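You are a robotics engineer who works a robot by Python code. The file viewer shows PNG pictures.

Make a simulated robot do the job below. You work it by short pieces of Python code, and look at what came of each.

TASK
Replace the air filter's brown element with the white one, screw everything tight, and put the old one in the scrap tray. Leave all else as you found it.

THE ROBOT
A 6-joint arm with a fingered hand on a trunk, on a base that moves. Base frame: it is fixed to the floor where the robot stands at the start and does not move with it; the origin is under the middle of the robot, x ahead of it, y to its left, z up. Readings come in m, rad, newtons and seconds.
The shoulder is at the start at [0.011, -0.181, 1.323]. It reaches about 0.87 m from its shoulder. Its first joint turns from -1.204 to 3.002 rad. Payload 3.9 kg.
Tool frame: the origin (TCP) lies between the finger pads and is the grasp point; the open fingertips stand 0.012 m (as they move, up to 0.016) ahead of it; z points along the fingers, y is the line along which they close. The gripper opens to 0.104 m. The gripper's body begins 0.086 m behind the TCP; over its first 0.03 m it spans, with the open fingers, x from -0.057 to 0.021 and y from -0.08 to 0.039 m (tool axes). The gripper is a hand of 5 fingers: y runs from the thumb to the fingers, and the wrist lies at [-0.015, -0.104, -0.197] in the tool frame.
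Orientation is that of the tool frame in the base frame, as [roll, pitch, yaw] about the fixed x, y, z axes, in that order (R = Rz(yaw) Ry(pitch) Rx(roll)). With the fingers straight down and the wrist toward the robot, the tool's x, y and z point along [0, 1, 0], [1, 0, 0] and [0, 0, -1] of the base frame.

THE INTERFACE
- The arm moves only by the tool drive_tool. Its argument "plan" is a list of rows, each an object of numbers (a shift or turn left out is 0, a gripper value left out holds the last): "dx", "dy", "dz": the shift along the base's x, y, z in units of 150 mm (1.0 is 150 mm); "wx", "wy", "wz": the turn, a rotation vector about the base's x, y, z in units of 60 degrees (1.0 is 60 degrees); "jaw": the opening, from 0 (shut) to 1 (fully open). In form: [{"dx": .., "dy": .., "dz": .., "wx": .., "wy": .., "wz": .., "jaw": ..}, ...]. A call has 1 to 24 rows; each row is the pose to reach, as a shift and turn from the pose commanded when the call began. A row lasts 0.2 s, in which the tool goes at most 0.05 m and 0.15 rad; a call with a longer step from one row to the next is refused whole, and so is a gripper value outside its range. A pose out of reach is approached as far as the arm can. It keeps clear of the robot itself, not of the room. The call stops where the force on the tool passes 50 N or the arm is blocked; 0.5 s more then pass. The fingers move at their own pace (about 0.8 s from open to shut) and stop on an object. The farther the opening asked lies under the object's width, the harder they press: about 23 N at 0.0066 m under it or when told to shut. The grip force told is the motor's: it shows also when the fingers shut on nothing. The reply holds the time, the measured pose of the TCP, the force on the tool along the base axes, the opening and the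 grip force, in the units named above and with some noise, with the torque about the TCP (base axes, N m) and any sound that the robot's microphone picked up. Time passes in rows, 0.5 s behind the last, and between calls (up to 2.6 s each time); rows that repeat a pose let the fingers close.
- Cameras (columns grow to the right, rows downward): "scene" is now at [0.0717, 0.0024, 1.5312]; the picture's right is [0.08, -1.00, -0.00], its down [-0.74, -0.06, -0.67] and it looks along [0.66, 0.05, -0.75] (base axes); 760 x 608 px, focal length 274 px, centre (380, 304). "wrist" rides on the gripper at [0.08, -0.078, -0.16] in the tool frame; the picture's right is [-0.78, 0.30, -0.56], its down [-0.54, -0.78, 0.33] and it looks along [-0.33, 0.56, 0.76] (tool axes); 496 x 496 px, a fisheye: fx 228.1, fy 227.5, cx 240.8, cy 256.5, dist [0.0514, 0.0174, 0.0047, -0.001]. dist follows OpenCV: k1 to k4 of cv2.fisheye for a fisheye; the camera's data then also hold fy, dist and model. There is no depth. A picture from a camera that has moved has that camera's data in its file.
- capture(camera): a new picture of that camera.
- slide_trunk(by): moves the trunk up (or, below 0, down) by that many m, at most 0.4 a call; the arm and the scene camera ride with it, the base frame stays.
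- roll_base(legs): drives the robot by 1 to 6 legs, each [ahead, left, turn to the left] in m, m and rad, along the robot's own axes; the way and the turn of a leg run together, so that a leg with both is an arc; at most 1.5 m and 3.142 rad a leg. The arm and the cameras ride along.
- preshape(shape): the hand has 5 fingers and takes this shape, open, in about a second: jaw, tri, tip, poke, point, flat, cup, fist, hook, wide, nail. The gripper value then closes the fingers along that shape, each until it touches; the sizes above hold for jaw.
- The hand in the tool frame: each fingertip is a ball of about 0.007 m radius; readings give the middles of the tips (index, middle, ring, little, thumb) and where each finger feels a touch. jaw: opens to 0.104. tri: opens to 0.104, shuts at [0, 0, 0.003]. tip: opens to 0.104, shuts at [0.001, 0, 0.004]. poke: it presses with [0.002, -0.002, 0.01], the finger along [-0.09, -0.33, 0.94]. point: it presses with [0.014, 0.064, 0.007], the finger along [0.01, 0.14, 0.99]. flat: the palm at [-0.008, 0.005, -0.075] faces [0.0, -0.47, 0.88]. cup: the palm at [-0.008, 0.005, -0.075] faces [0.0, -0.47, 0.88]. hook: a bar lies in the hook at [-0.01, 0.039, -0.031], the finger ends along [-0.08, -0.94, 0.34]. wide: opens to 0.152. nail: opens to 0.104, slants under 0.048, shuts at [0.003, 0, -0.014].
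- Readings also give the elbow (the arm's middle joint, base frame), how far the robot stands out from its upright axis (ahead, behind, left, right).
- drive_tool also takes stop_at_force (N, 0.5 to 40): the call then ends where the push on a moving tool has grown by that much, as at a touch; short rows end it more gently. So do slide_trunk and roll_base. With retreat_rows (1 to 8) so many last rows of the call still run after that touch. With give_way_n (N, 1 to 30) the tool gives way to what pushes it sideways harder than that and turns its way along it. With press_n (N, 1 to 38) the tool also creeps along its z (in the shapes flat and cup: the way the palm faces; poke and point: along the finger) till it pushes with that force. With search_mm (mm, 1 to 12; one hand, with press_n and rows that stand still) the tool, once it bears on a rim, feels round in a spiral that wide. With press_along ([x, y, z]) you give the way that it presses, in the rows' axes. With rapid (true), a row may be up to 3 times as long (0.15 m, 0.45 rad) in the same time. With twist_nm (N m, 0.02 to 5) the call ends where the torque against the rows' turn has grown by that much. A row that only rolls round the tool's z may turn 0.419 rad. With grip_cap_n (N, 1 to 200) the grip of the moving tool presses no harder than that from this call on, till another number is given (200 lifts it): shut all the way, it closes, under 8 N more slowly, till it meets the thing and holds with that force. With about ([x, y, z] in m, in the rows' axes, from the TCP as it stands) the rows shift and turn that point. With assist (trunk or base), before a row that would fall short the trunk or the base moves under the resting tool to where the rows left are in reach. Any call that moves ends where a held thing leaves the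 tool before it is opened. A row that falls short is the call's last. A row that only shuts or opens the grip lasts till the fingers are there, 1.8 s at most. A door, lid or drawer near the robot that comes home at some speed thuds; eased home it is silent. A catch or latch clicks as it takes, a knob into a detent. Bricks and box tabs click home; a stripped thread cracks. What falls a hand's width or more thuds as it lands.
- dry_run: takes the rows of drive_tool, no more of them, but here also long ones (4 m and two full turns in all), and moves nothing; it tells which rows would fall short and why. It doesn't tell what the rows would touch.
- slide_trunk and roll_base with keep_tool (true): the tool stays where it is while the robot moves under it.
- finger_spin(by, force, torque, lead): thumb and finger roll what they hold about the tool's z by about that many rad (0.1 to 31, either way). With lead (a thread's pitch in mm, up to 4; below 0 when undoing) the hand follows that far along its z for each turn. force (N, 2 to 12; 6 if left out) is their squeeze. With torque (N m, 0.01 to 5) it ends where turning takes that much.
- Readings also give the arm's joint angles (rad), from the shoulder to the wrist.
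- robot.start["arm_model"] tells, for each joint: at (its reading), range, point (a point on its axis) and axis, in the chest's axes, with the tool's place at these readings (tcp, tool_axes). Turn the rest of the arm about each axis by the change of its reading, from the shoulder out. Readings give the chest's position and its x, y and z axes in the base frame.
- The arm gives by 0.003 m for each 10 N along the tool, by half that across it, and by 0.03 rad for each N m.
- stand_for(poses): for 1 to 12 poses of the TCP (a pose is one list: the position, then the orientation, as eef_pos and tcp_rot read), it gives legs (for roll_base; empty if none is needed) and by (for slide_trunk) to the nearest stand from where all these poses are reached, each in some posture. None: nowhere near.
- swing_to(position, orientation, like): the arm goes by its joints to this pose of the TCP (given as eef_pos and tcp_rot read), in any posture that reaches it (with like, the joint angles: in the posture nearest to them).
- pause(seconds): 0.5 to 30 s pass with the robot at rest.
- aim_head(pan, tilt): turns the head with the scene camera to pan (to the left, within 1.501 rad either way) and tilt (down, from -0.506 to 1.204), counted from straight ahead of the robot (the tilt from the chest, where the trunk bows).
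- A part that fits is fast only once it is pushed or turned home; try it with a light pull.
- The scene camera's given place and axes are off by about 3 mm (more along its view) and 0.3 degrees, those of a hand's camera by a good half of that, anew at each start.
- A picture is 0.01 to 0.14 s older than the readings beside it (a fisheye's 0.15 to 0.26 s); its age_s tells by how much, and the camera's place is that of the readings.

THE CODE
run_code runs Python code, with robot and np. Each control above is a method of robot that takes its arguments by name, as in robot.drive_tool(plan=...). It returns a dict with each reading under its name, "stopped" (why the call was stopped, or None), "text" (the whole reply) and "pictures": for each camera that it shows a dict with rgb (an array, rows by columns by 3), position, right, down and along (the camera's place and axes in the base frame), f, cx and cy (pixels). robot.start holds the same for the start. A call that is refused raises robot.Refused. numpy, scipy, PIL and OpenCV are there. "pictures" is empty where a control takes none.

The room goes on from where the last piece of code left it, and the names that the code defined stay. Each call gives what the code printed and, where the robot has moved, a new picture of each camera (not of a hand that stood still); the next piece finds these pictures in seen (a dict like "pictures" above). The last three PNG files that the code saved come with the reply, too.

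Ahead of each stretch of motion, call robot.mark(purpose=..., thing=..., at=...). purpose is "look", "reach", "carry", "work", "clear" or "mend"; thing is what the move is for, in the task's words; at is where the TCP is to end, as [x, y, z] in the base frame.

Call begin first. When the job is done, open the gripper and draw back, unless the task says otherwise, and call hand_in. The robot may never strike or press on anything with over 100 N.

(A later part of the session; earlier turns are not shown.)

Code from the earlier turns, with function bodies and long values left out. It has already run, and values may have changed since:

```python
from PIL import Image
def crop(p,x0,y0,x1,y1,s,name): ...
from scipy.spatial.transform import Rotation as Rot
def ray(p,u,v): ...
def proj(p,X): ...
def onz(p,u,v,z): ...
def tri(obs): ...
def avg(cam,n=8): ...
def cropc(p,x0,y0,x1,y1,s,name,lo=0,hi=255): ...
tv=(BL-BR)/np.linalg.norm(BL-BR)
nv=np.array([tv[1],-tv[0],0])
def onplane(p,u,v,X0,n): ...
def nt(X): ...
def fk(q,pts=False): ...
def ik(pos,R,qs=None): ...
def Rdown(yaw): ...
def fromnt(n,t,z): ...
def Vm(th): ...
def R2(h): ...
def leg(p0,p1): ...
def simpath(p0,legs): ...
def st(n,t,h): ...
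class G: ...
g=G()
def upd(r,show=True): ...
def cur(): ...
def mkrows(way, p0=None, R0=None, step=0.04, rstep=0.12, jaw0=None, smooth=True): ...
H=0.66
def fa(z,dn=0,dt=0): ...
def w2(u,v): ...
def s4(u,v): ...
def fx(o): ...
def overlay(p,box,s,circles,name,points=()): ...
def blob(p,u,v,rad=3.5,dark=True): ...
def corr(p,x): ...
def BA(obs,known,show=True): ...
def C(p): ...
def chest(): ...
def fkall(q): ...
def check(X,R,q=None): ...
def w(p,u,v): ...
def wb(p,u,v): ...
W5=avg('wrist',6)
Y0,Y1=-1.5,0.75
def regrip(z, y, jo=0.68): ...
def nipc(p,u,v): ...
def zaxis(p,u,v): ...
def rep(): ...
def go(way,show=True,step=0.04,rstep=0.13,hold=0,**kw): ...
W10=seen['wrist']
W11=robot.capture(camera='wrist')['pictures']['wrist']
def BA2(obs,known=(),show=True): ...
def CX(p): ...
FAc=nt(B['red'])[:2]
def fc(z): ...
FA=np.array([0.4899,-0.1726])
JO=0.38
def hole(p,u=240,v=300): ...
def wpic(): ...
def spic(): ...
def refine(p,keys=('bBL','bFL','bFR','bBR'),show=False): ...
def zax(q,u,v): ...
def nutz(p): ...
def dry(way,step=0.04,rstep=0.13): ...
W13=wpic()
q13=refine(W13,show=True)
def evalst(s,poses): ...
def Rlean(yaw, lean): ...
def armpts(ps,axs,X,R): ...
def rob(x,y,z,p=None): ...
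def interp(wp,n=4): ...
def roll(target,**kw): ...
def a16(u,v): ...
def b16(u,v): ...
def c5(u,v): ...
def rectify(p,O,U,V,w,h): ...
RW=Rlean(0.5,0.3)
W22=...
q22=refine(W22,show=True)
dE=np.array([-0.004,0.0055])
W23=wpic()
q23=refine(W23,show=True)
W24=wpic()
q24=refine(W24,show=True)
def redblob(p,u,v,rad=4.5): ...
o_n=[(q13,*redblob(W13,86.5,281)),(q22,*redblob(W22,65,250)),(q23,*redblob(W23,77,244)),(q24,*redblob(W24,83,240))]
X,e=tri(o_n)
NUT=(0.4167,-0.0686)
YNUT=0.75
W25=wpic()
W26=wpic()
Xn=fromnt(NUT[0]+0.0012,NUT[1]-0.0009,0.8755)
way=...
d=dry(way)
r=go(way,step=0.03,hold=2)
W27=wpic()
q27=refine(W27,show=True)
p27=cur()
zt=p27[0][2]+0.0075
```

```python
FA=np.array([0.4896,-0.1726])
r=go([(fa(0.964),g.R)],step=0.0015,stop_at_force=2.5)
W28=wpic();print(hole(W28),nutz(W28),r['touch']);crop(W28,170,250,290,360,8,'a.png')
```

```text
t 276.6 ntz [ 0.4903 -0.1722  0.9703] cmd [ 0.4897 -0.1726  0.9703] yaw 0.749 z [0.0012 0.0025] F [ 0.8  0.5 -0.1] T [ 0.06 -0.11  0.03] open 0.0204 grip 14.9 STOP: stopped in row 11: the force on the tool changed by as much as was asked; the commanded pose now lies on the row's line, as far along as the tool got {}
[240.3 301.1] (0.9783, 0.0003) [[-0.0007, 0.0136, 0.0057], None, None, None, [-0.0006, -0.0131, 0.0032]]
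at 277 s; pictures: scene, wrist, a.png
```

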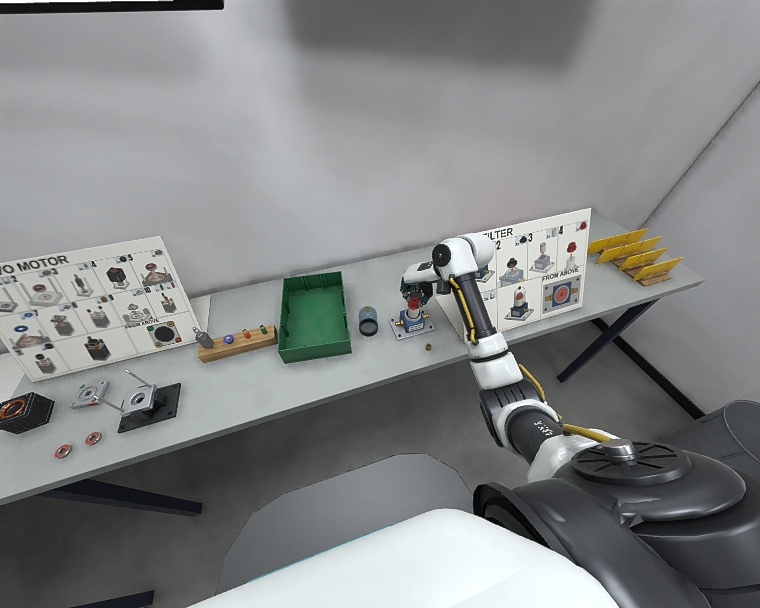

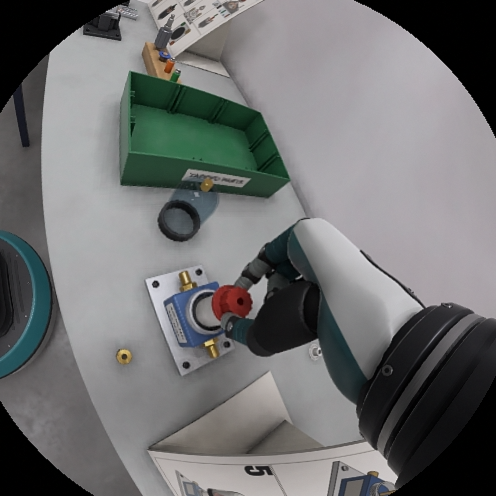

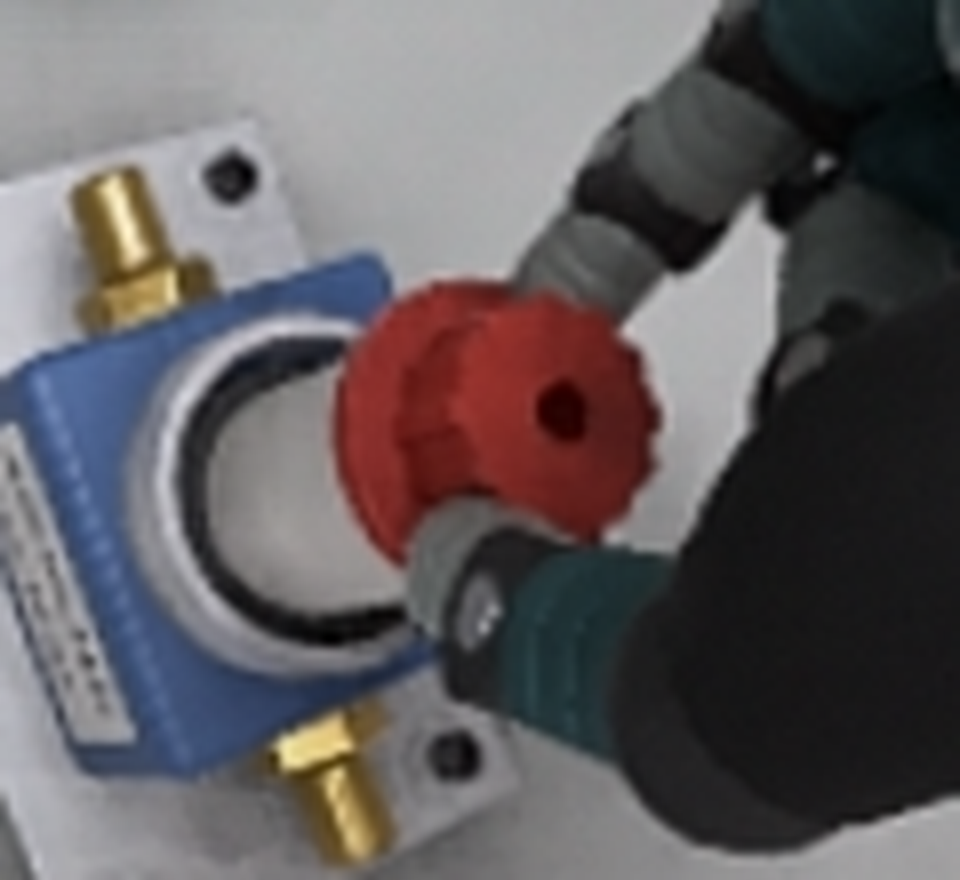

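```python
robot.mark(purpose='work',thing="air filter's red nut",at=fa(0.967).tolist())
way=[(fa(0.969),Rdown(H+Y1)),(fa(0.9682),Rdown(H+Y0))]
print(dry(way,rstep=0.14))
r=go(way,rstep=0.25,hold=2,twist_nm=0.2)
Wn=wpic();print(hole(Wn),nutz(Wn),r['touch'])
if r['stopped'] is None:
    r=go([(fa(0.9722),g.R)],step=0.002,hold=2)
    Wn=wpic();print(hole(Wn),nutz(Wn),r['touch'])
crop(Wn,170,250,290,360,8,'a.png')
```

```text
['every row is in reach']
t 279.2 ntz [ 0.49   -0.1725  0.9699] cmd [ 0.4896 -0.1726  0.9682] yaw -1.503 z [-0.0008 -0.0027] F [ 2.9 -1.   1.8] T [-0.04  0.01 -0.02] open 0.0208 grip 14.8  {}
[239.8 300.5] (0.9771, 0.0001) [[-0.0015, 0.0127, 0.0043], None, None, None, [-0.0004, -0.0121, 0.003]]
t 280.1 ntz [ 0.4901 -0.1725  0.9706] cmd [ 0.4896 -0.1726  0.9722] yaw -1.500 z [-0.0069 -0.0011] F [ 1.  -0.6 -3.5] T [-0.03 -0.   -0.02] open 0.0205 grip 14.7  {}
[239.5 300.8] (0.9774, 0.0003) [[0.0009, 0.0128, 0.004], None, None, None, [0.0001, -0.0125, 0.0032]]
at 280 s; pictures: scene, wrist, a.png
```

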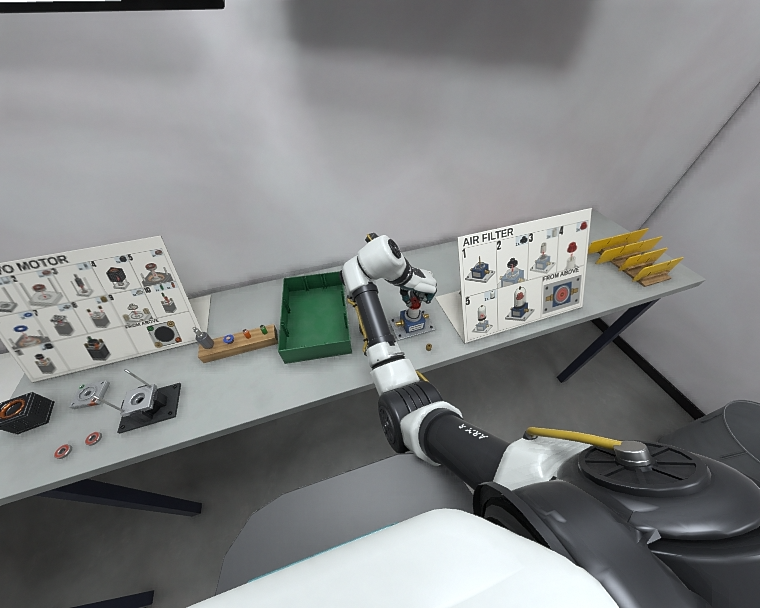

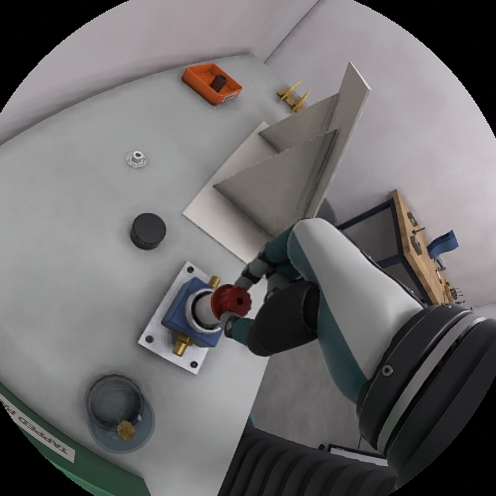

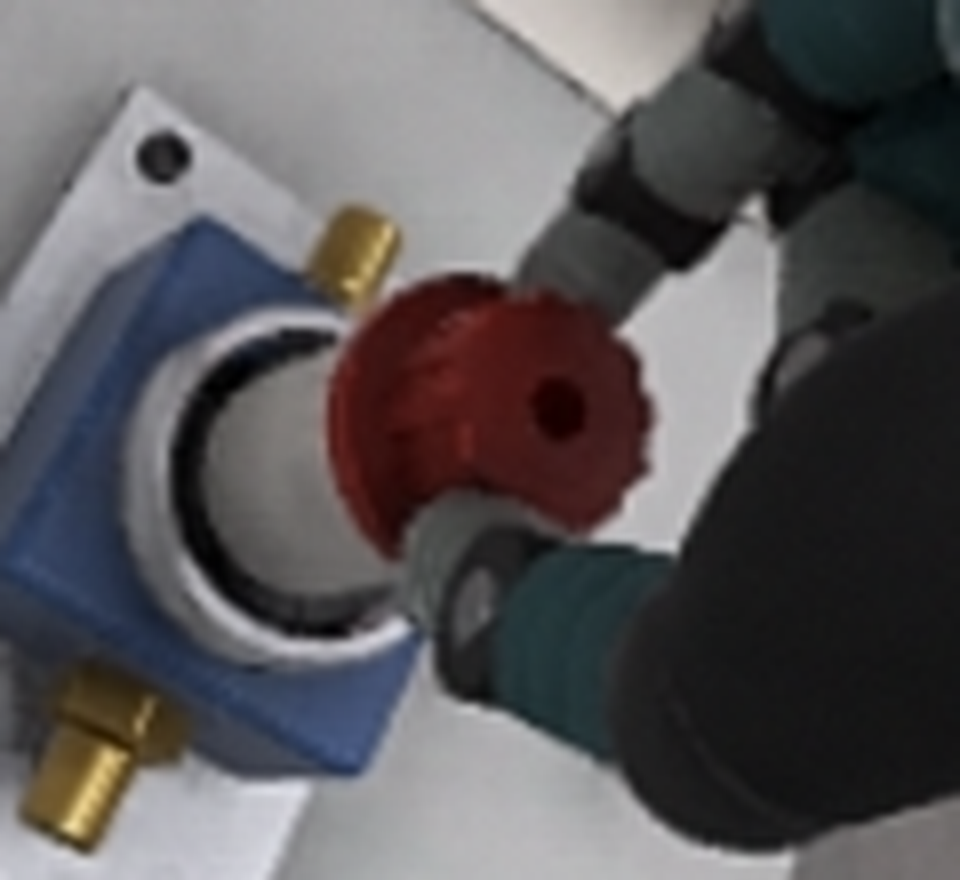

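```python
FA=np.array([0.4899,-0.1726])
zc=0.9697;tn=2.25
for k in range(7):
    r=regrip(zc,Y1,JO);h0=hole(wpic())
    r=go([(fa(zc-0.0008),Rdown(H+Y0))],rstep=0.33,hold=2,twist_nm=0.15)
    tn+=2.25;zc-=0.00035
    Wn=wpic();nz=nutz(Wn);print(tn,h0,hole(Wn),nz)
    if r['stopped'] or nz[0]<0.9743: break
```

```text
t 286.2 ntz [ 0.4912 -0.1722  0.9693] cmd [ 0.4899 -0.1726  0.9689] yaw -1.503 z [ 0.004  -0.0003] F [-0.4  0.5  2. ] T [ 0.   -0.01  0.05] open 0.0221 grip 15.0  {}
4.5 [241.1 300.7] [241.  300.6] (0.9774, -0.0004)
t 292.6 ntz [ 0.4898 -0.172   0.9699] cmd [ 0.4899 -0.1726  0.9686] yaw -1.504 z [ 0.0012 -0.0035] F [-0.7  1.8  1.2] T [-0.04 -0.05  0.02] open 0.0234 grip 15.2  {}
6.75 [240.1 300.5] [239.8 300.4] (0.9767, 0.0)
t 299.3 ntz [ 0.4907 -0.173   0.9698] cmd [ 0.4899 -0.1726  0.9682] yaw -1.501 z [0.0028 0.0028] F [ 0.1 -0.   2.1] T [0.   0.   0.03] open 0.0202 grip 14.7  {}
9.0 [240.5 301.3] [239.1 300. ] (0.9757, 0.0)
t 305.8 ntz [ 0.4891 -0.1728  0.9683] cmd [ 0.4899 -0.1726  0.9679] yaw -1.500 z [ 0.0002 -0.0026] F [-1.7 -1.4  1.7] T [-0.12  0.03  0.02] open 0.0198 grip 14.9  {}
11.25 [239.5 301.7] [238.7 300.6] (0.9754, -0.0)
t 312.0 ntz [ 0.491  -0.171   0.9674] cmd [ 0.4899 -0.1726  0.9675] yaw -1.504 z [0.0009 0.0017] F [ 0.4 -1.6  1.8] T [-0.02  0.    0.02] open 0.0217 grip 15.0  {}
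13.5 [240.2 301.1] [240.1 300.9] (0.9753, 0.0)
t 318.3 ntz [ 0.4905 -0.1726  0.9692] cmd [ 0.4899 -0.1726  0.9672] yaw -1.504 z [ 0.0041 -0.0013] F [-1.3  0.1  1.8] T [-0.04  0.01  0.03] open 0.0197 grip 15.2  {}
15.75 [239.  300.6] [238.8 300.7] (0.975, -0.0)
t 324.2 ntz [ 0.4907 -0.1725  0.9684] cmd [ 0.4899 -0.1726  0.9668] yaw -1.506 z [ 0.0062 -0.0022] F [ 3.7 -2.4  0.3] T [-0.03 -0.02  0.  ] open 0.0176 grip 14.8  {}
18.0 [240.  300.7] [239.8 302.4] (0.975, 0.0001)
at 324 s; pictures: scene, wrist
```

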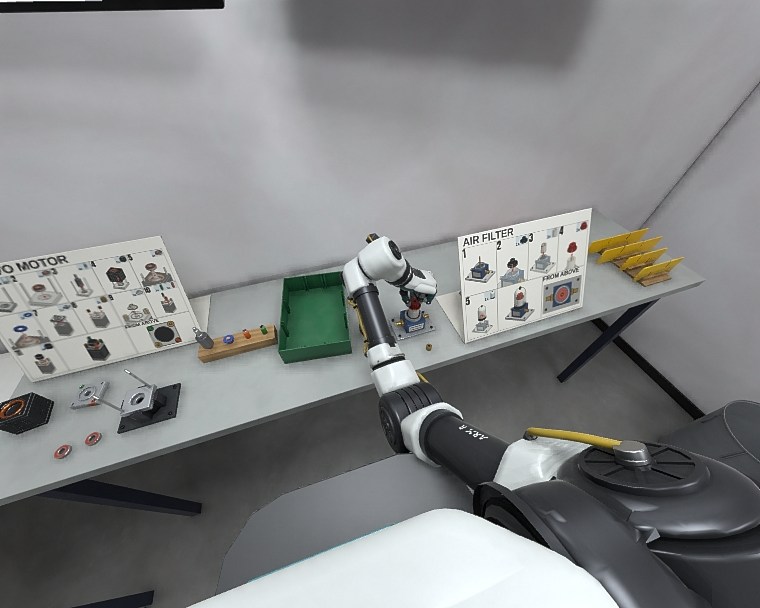

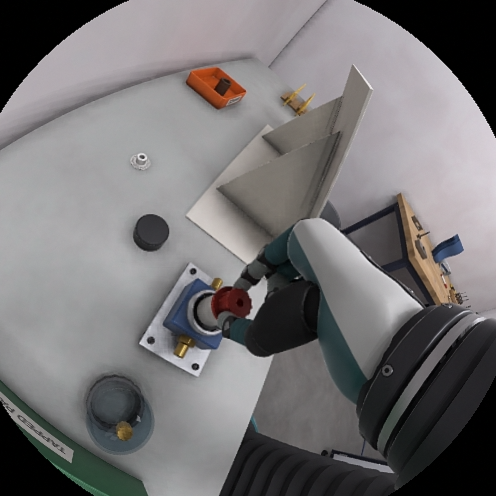

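```python
print('orig',zax(refine(W5),140+582/6-.5,230+388/6-.5))
for k in range(4):
    r=regrip(zc,Y1,JO);h0=hole(wpic());t0=r['torque'][2]
    r=go([(fa(zc-0.0008),Rdown(H+Y0))],rstep=0.18,hold=2,twist_nm=0.12)
    tn+=2.25;zc-=0.0003
    Wn=wpic();nz=nutz(Wn);print(tn,t0,h0,hole(Wn),nz,r['touch'])
    if r['stopped'] or r['torque'][2]>0.08: break
crop(Wn,170,250,290,360,8,'a.png')
```

```text
orig (0.9745, -0.0002)
t 332.0 ntz [ 0.4897 -0.172   0.9671] cmd [ 0.4899 -0.1726  0.9665] yaw -1.506 z [ 0.002  -0.0005] F [ 0.  -2.2  0.3] T [-0.   -0.02  0.  ] open 0.0215 grip 15.3  {}
20.25 0.0 [240.3 301. ] [239.8 300.4] (0.9742, 0.0003) [[0.0013, 0.0128, 0.0038], None, None, None, [0.0008, -0.012, 0.0037]]
t 339.5 ntz [ 0.4899 -0.1724  0.9669] cmd [ 0.4899 -0.1726  0.9662] yaw -1.502 z [ 0.0045 -0.0073] F [-0.7 -0.7  2. ] T [-0.07 -0.02  0.  ] open 0.0194 grip 14.4  {}
22.5 0.03 [239.9 301.2] [239.9 300.9] (0.974, 0.0) [[-0.0009, 0.0139, 0.0059], None, None, None, [-0.0001, -0.0129, 0.003]]
t 346.9 ntz [ 0.4888 -0.1727  0.9652] cmd [ 0.4899 -0.1726  0.9659] yaw -1.498 z [ 0.0033 -0.0034] F [-1.5 -1.   0.7] T [-0.03 -0.01  0.06] open 0.0207 grip 15.1  {}
24.75 -0.03 [239.4 299.6] [238.8 300.4] (0.9731, 0.0004) [[0.0019, 0.0125, 0.003], None, None, None, [0.0004, -0.0124, 0.0028]]
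t 353.9 ntz [ 0.4908 -0.1734  0.9674] cmd [ 0.4899 -0.1726  0.9657] yaw -0.985 z [0.0078 0.0009] F [ 1.5 -1.3 -0.4] T [-0.07 -0.04  0.13] open 0.0195 grip 14.7 STOP: stopped in row 11: the torque grew by the amount asked; the commanded pose is now the measured one {}
27.0 -0.03 [239.1 301.6] [238.4 301.5] (0.9722, -0.0006) [[0.0009, 0.0134, 0.0052], None, None, None, [0.0019, -0.0146, 0.0034]]
at 354 s; pictures: scene, wrist, a.png
```

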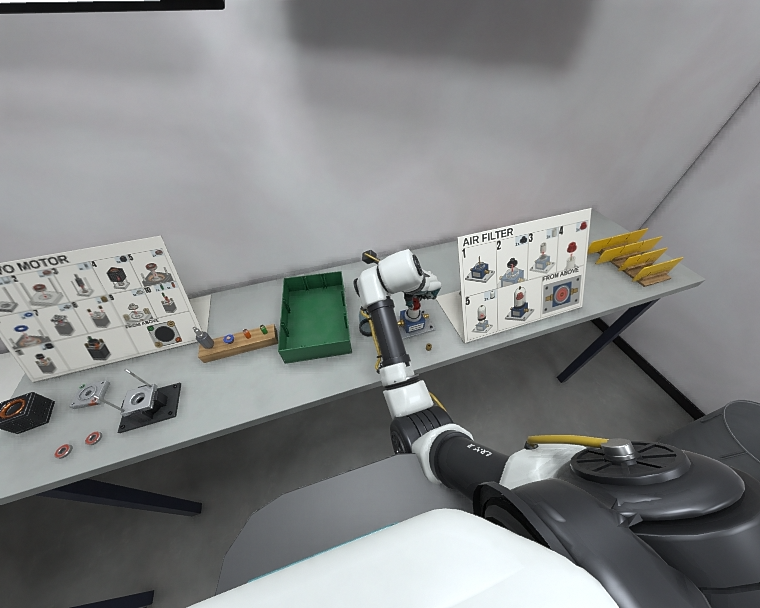

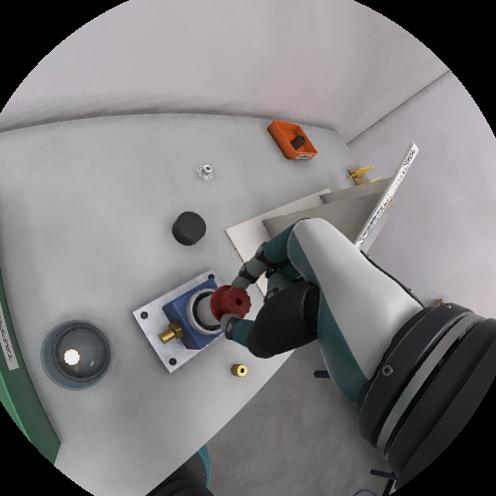

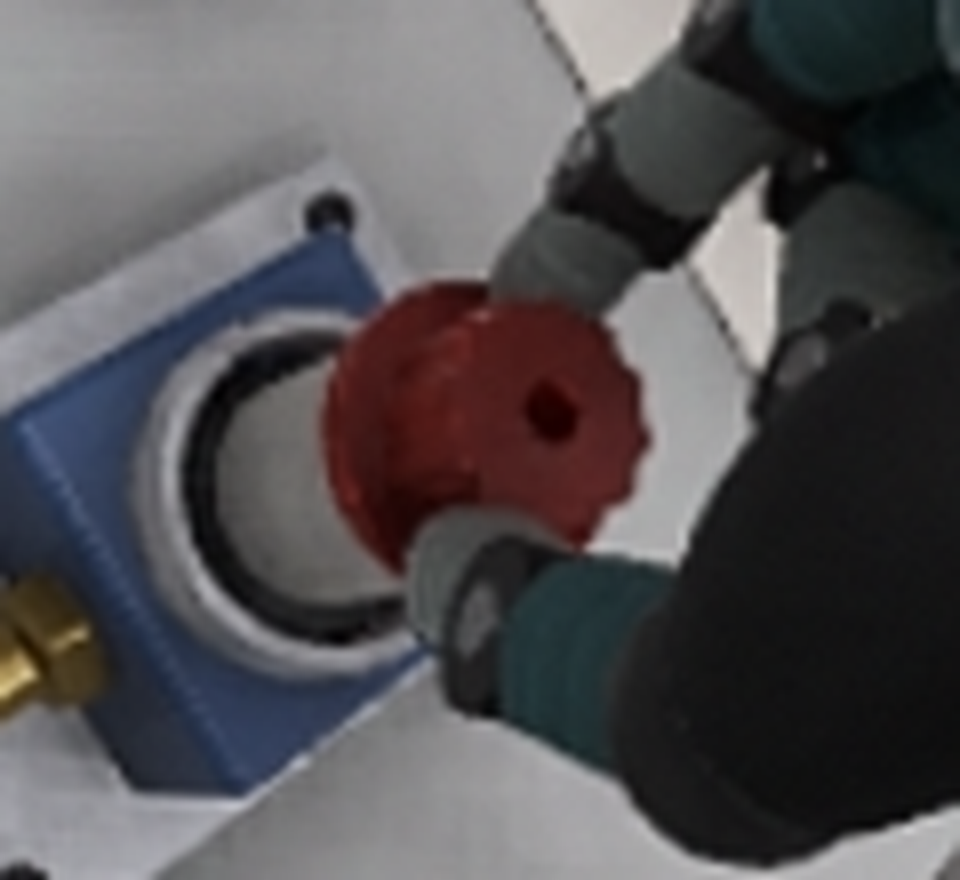

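```python
g.p=fromnt(0.4903,-0.1728,0.9668);g.R=Rdown(H-0.985)
W29=Wn
r=go([(fa(0.966),Rdown(H-1.135))],rstep=0.04,hold=2,twist_nm=0.1)
W30=wpic();print(r['touch'],r['fingertips'][0],r['fingertips'][4],hole(W30));crop(W30,170,250,290,360,8,'a.png')
```

```text
t 355.8 ntz [ 0.4909 -0.1726  0.967 ] cmd [ 0.4899 -0.1726  0.966 ] yaw -1.138 z [0.0164 0.0003] F [ 4.4 -0.5  1.3] T [-0.08 -0.02  0.05] open 0.0187 grip 14.9  {}
[[-0.0009, 0.0131, 0.0048], None, None, None, [0.0033, -0.0119, 0.0025]] [0.0006, 0.016, 0.0037] [0.0049, -0.0165, 0.0018] [240.4 302.5]
at 356 s; pictures: scene, wrist, a.png
```

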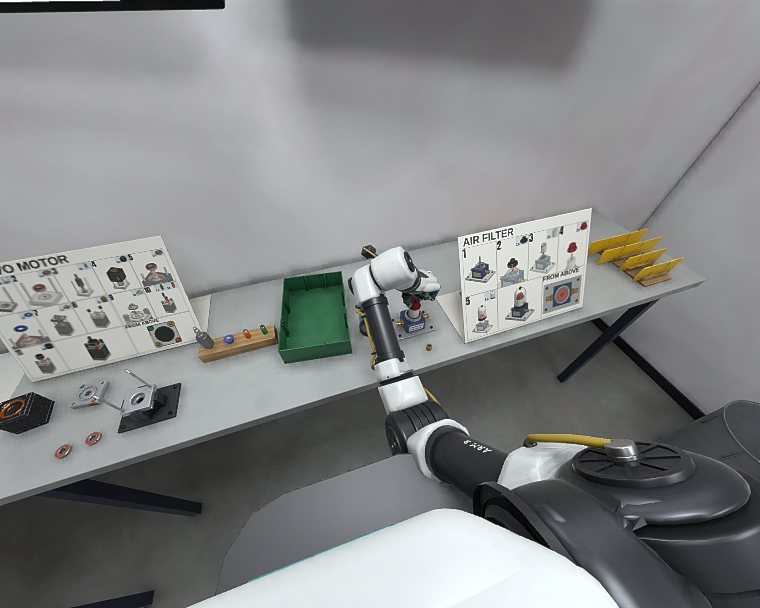

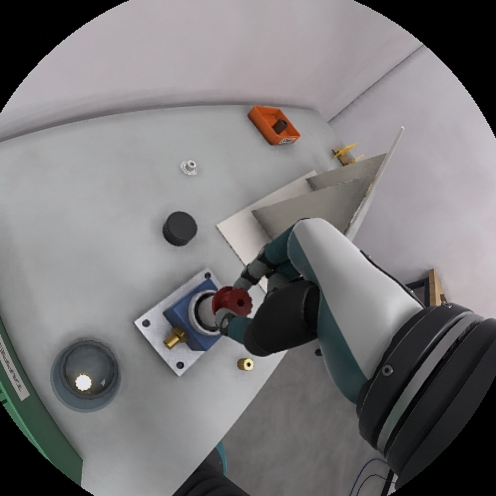

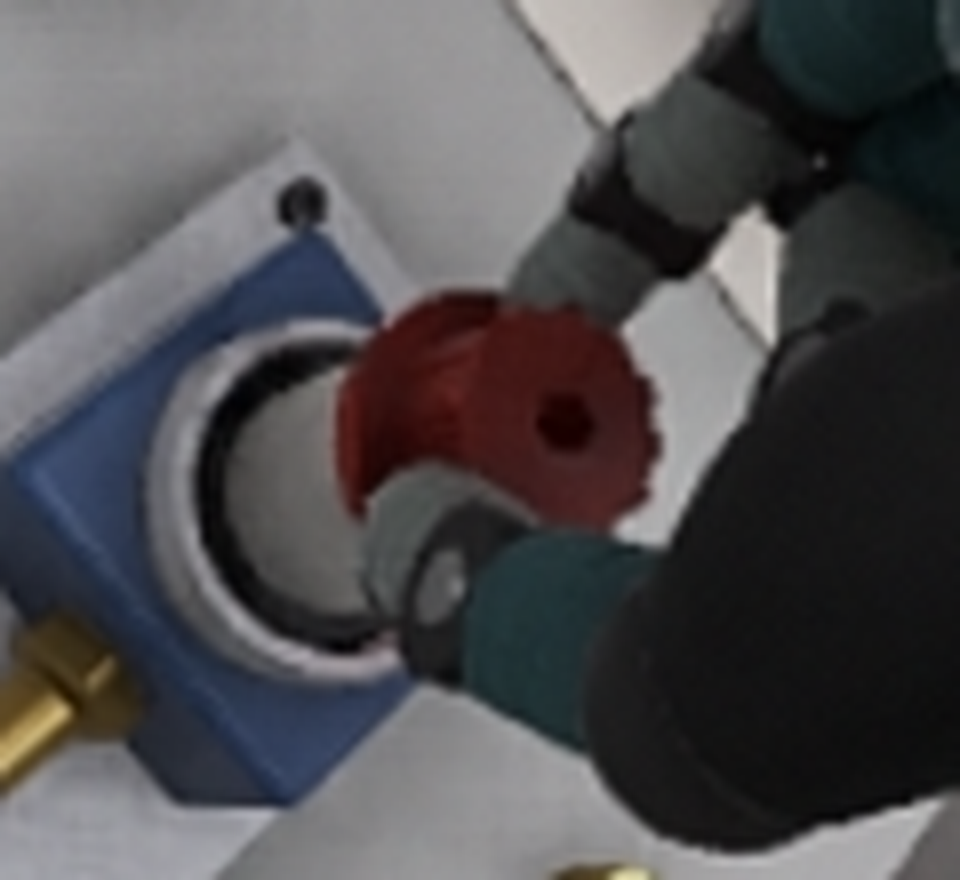

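```python
def topview(p,z=0.9735,half=0.022,n=440,hl=None):
    q=refine(p);h=hole(p) if hl is None else hl;c=onz(q,*h,z)
    return rectify(q,c+half*nv+half*tv,-2*half*tv,-2*half*nv,n,n)
def boost(a): return np.clip(a.astype(float)*1.6,0,255).astype(np.uint8)
Image.fromarray(np.hstack([boost(topview(W11,hl=(140+527/7-.5,240+488/7-.5))),boost(topview(W29)),boost(topview(W30))])).save('a.png')
```

```text
at 356 s; pictures: a.png
```

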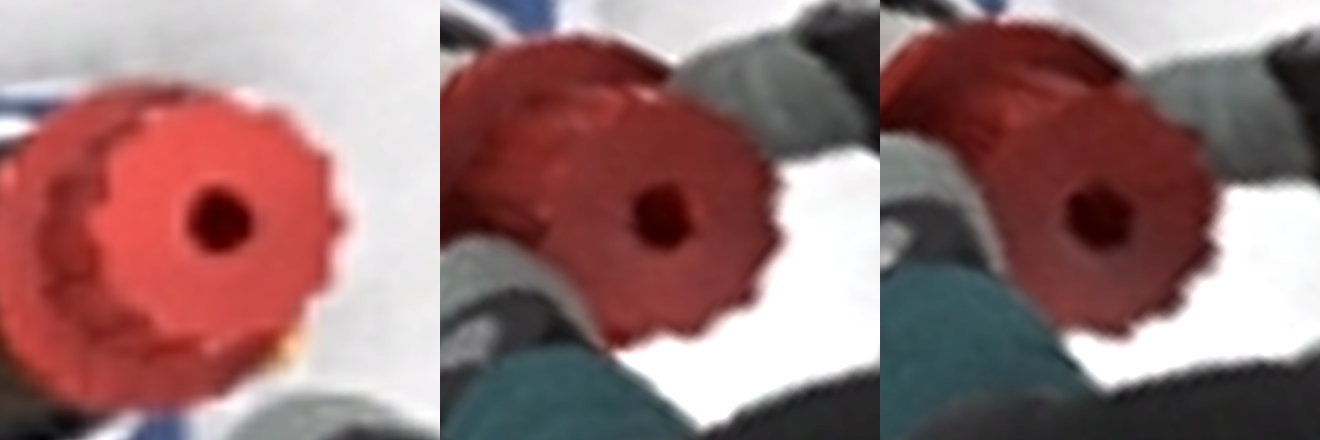

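```python
g.R=Rot.from_rotvec(-0.008*tv).as_matrix()@g.R
r=go([(g.p,g.R,JO),(fa(0.9658),Rdown(H-0.3),JO)],rstep=0.14,hold=1,grip_cap_n=200)
r=go([(g.p,g.R,0.0)],hold=2);print(r['touch'])
W31=wpic()
r=go([(fa(0.9656),Rdown(H-0.9))],rstep=0.06,hold=1,twist_nm=0.18)
W32=wpic();print(r['touch'],r['fingertips'][0],r['fingertips'][4],hole(W31),hole(W32))
Image.fromarray(np.hstack([boost(topview(x)) for x in (W30,W31,W32)])).save('a.png')
```

```text
t 358.7 ntz [ 0.4897 -0.173   0.9659] cmd [ 0.4899 -0.1726  0.9658] yaw -0.303 z [0.004  0.0008] F [ 0.2 -0.  -0.3] T [0.   0.   0.01] open 0.0418 grip 0.1  {}
t 361.2 ntz [ 0.4896 -0.1723  0.9663] cmd [ 0.4899 -0.1726  0.9658] yaw -0.309 z [0.0053 0.0015] F [-0.1  0.   0.2] T [-0.02 -0.01  0.02] open 0.0207 grip 22.9  {}
[[-0.0003, 0.0137, 0.0039], None, None, None, [0.0004, -0.0116, 0.0021]]
t 363.0 ntz [ 0.4902 -0.173   0.9666] cmd [ 0.4899 -0.1726  0.9657] yaw -0.605 z [0.0066 0.0015] F [ 1.   2.9 -0.8] T [ 0.01 -0.01  0.17] open 0.0194 grip 22.5 STOP: stopped in row 6: the torque grew by the amount asked; the commanded pose is now the measured one {}
[[0.0005, 0.013, 0.0048], None, None, None, [-0.0025, -0.0131, 0.0013]] [0.0008, 0.0156, 0.0034] [-0.0035, -0.0173, 0.0019] [238.8 300.2] [240.2 302.1]
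at 363 s; pictures: scene, wrist, a.png
```

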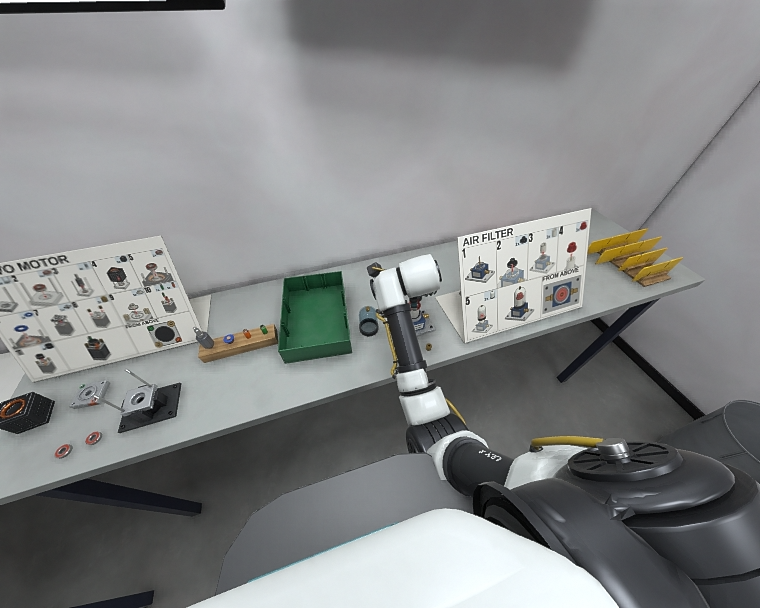

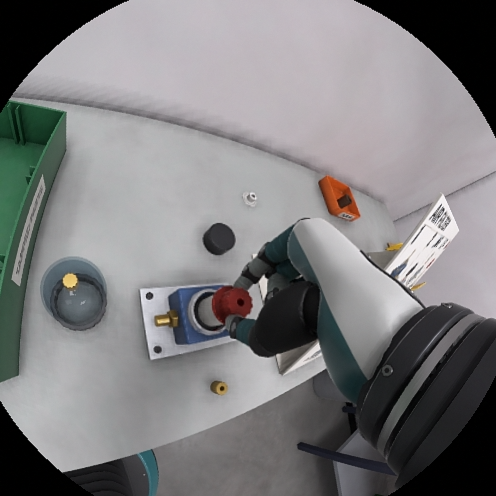

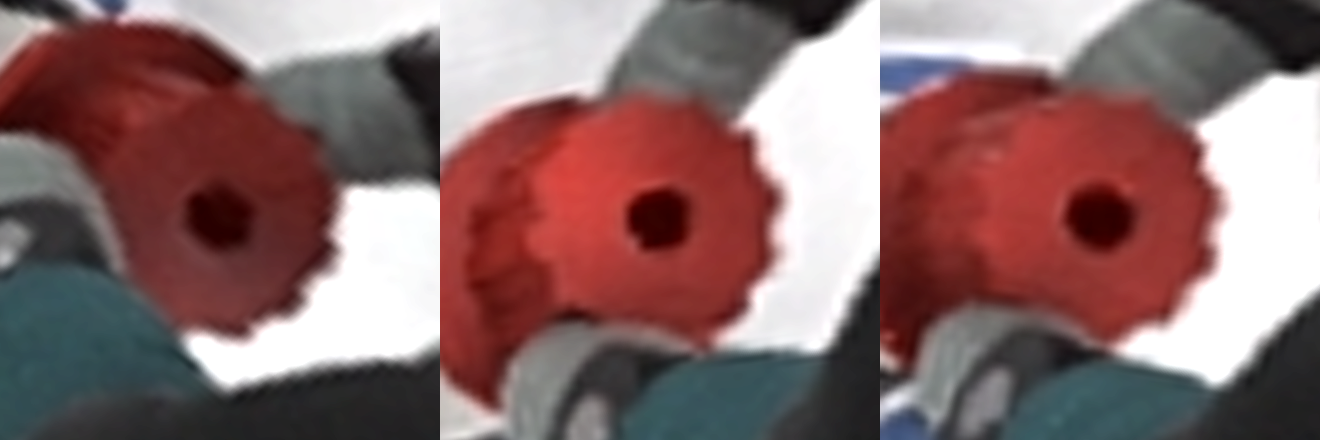

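```python
g.p=fromnt(0.4902,-0.173,0.9664);g.R=Rdown(H-0.605)
robot.mark(purpose='clear',thing="air filter's red nut",at=fa(1.01).tolist())
r=go([(g.p,g.R,0.45),(fa(1.01),Rdown(H-0.4),0.45)],step=0.02)
r=upd(robot.preshape(shape='tri'),False);rep()
W33=wpic();q33=refine(W33,show=True)
Bc=fromnt(0.520,-0.049,0)
cs=[(Bc+[0,0,0.864],0.029),(Bc+[0,0,0.874],0.029,'lime'),(Bc+[0,0,0.954],0.005,'cyan')]
overlay(q33,(30,220,150,340),8,cs,'a.png');overlay(q23,(110,135,230,240),8,cs,'b.png');crop(W33,150,260,260,360,9,'c.png')
print(zax(q33,*redblob(W33,215,309,5)))
```

```text
t 365.1 ntz [ 0.4907 -0.1719  1.0114] cmd [ 0.4899 -0.1726  1.01  ] yaw -0.402 z [0.0089 0.0016] F [ 1.  -0.2 -0.6] T [-0.01  0.02  0.01] open 0.0475 grip 0.0  {}
t 366.0 ntz [ 0.4908 -0.1721  1.0112] cmd [ 0.4899 -0.1726  1.01  ] yaw -0.404 z [0.0101 0.0044] F [ 0.1 -0.3 -0.6] T [-0.02  0.02  0.  ] open 0.0934 grip 0.1  {}
2 [-0.1119  0.4319 -0.0222 -0.6256 -0.3411 -0.5972]
(0.9724, 0.0002)
at 366 s; pictures: scene, wrist, a.png, b.png, c.png
```

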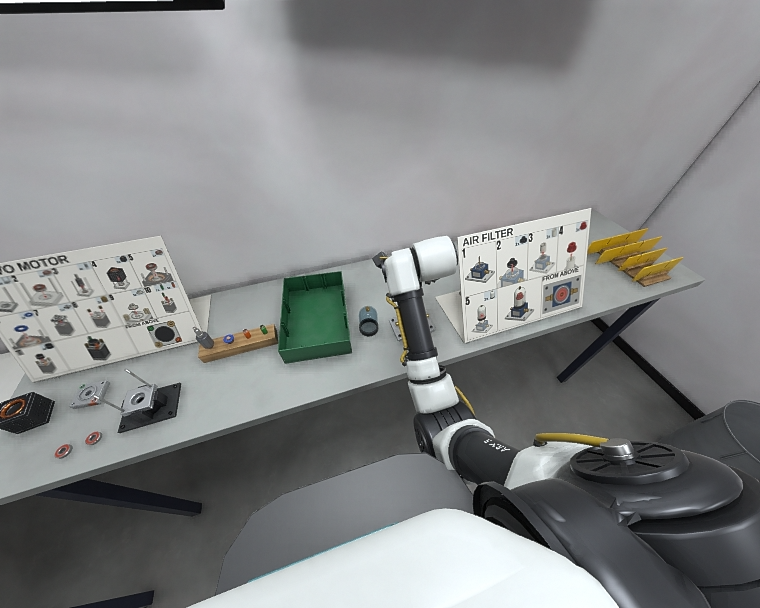

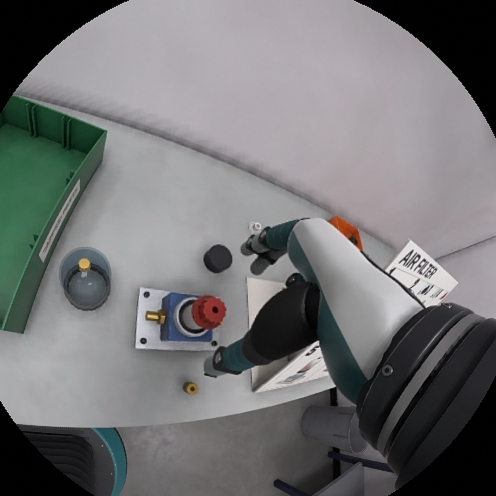

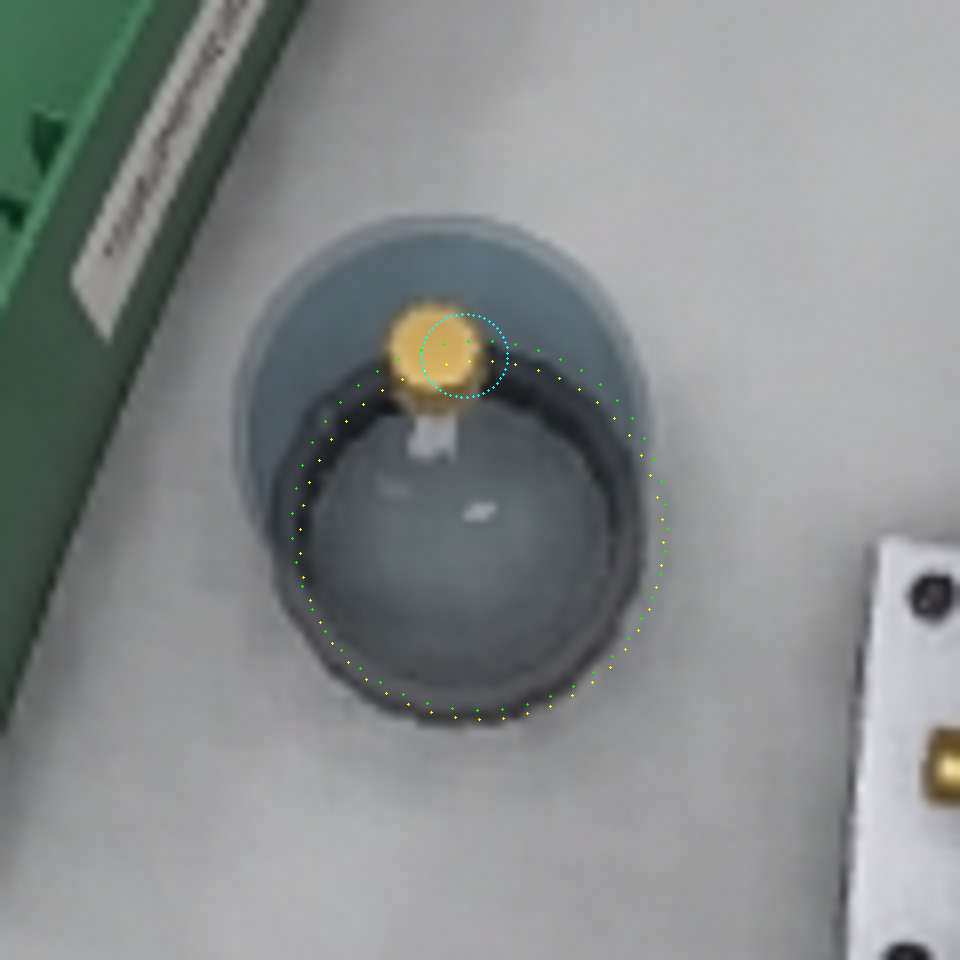

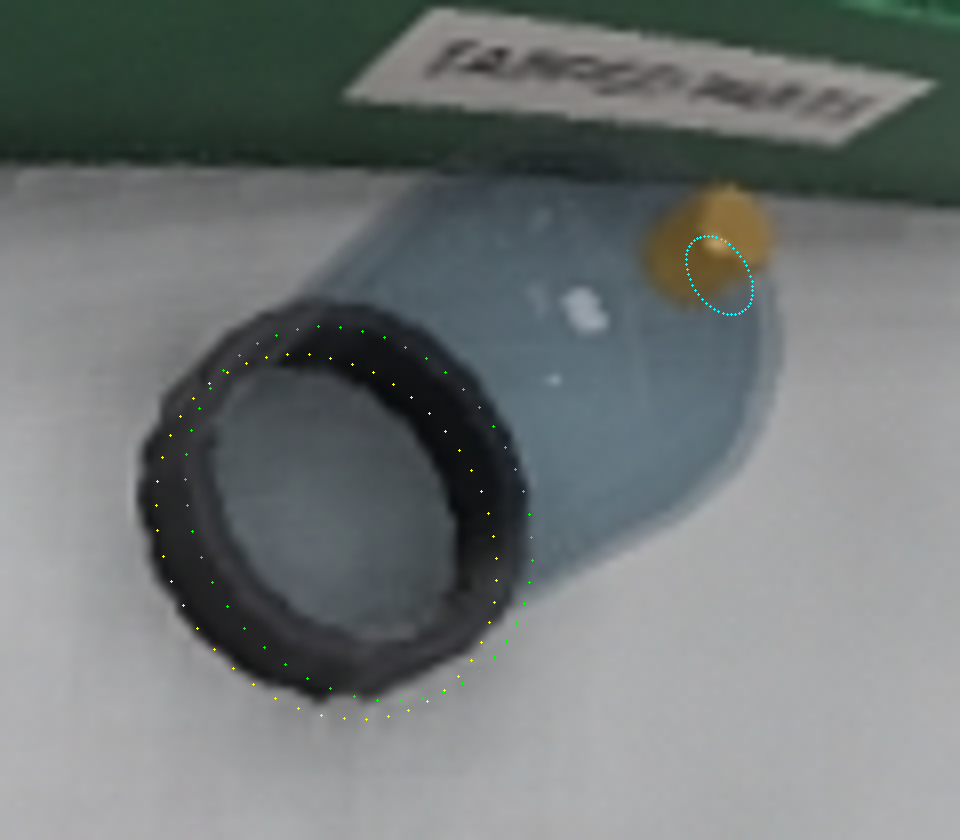

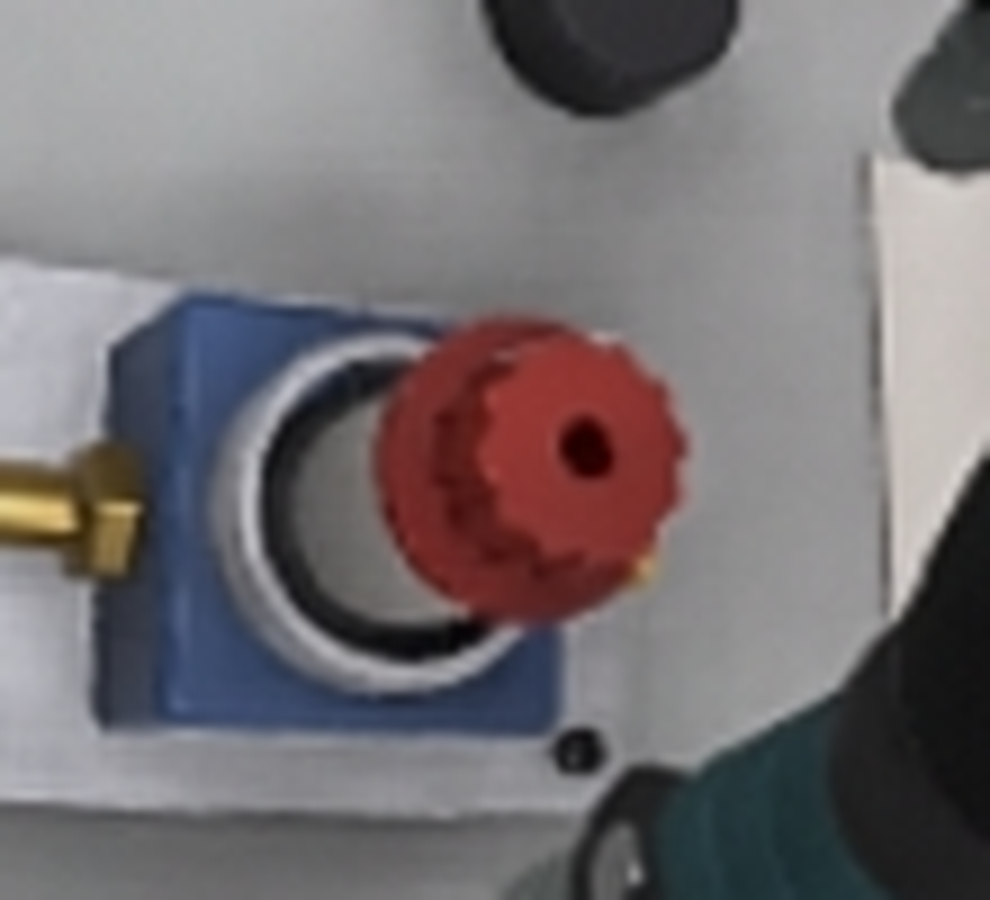

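```python
X,e=tri([(q33,30+435/8-.5,220+347/8-.5),(q23,110+737/8-.5,135+225/8-.5)]);print(nt(X),e)
BOWL=nt(X)[:2]+[0.001,-0.0004]
g.R=Rot.from_rotvec(-0.009*tv+0.002*nv).as_matrix()@g.R;g.p=g.p+fromnt(0.0004,0.0002,0.0013)
YB=0.3
robot.mark(purpose='reach',thing="air filter's clear bowl",at=fromnt(*BOWL,0.922).tolist())
way=[(fromnt(0.507,-0.10,1.015),Rdown(H+0.0),0.85),(fromnt(*BOWL,0.99),Rdown(H+YB),0.75),(fromnt(*BOWL,0.9225),Rdown(H+YB),0.72,0.02)]
d=dry(way);print(d)
if 'every' in d[0]:
    r=go(way,step=0.03,rstep=0.11,hold=2)
    W34=wpic();crop(W34,160,240,290,360,8,'a.png');crop(W10,160,240,290,360,8,'b.png')
```

```text
[ 0.5181 -0.0459  0.9609] [0.00029096831361442535, 0.0002909701510536307]
['every row is in reach']
t 368.9 ntz [ 0.5198 -0.0471  0.9221] cmd [ 0.5191 -0.0463  0.9225] yaw 0.298 z [-0.0018  0.0005] F [ 0.7 -0.3 -0.2] T [0.   0.   0.01] open 0.0754 grip 0.0  {}
at 369 s; pictures: scene, wrist, a.png, b.png
```

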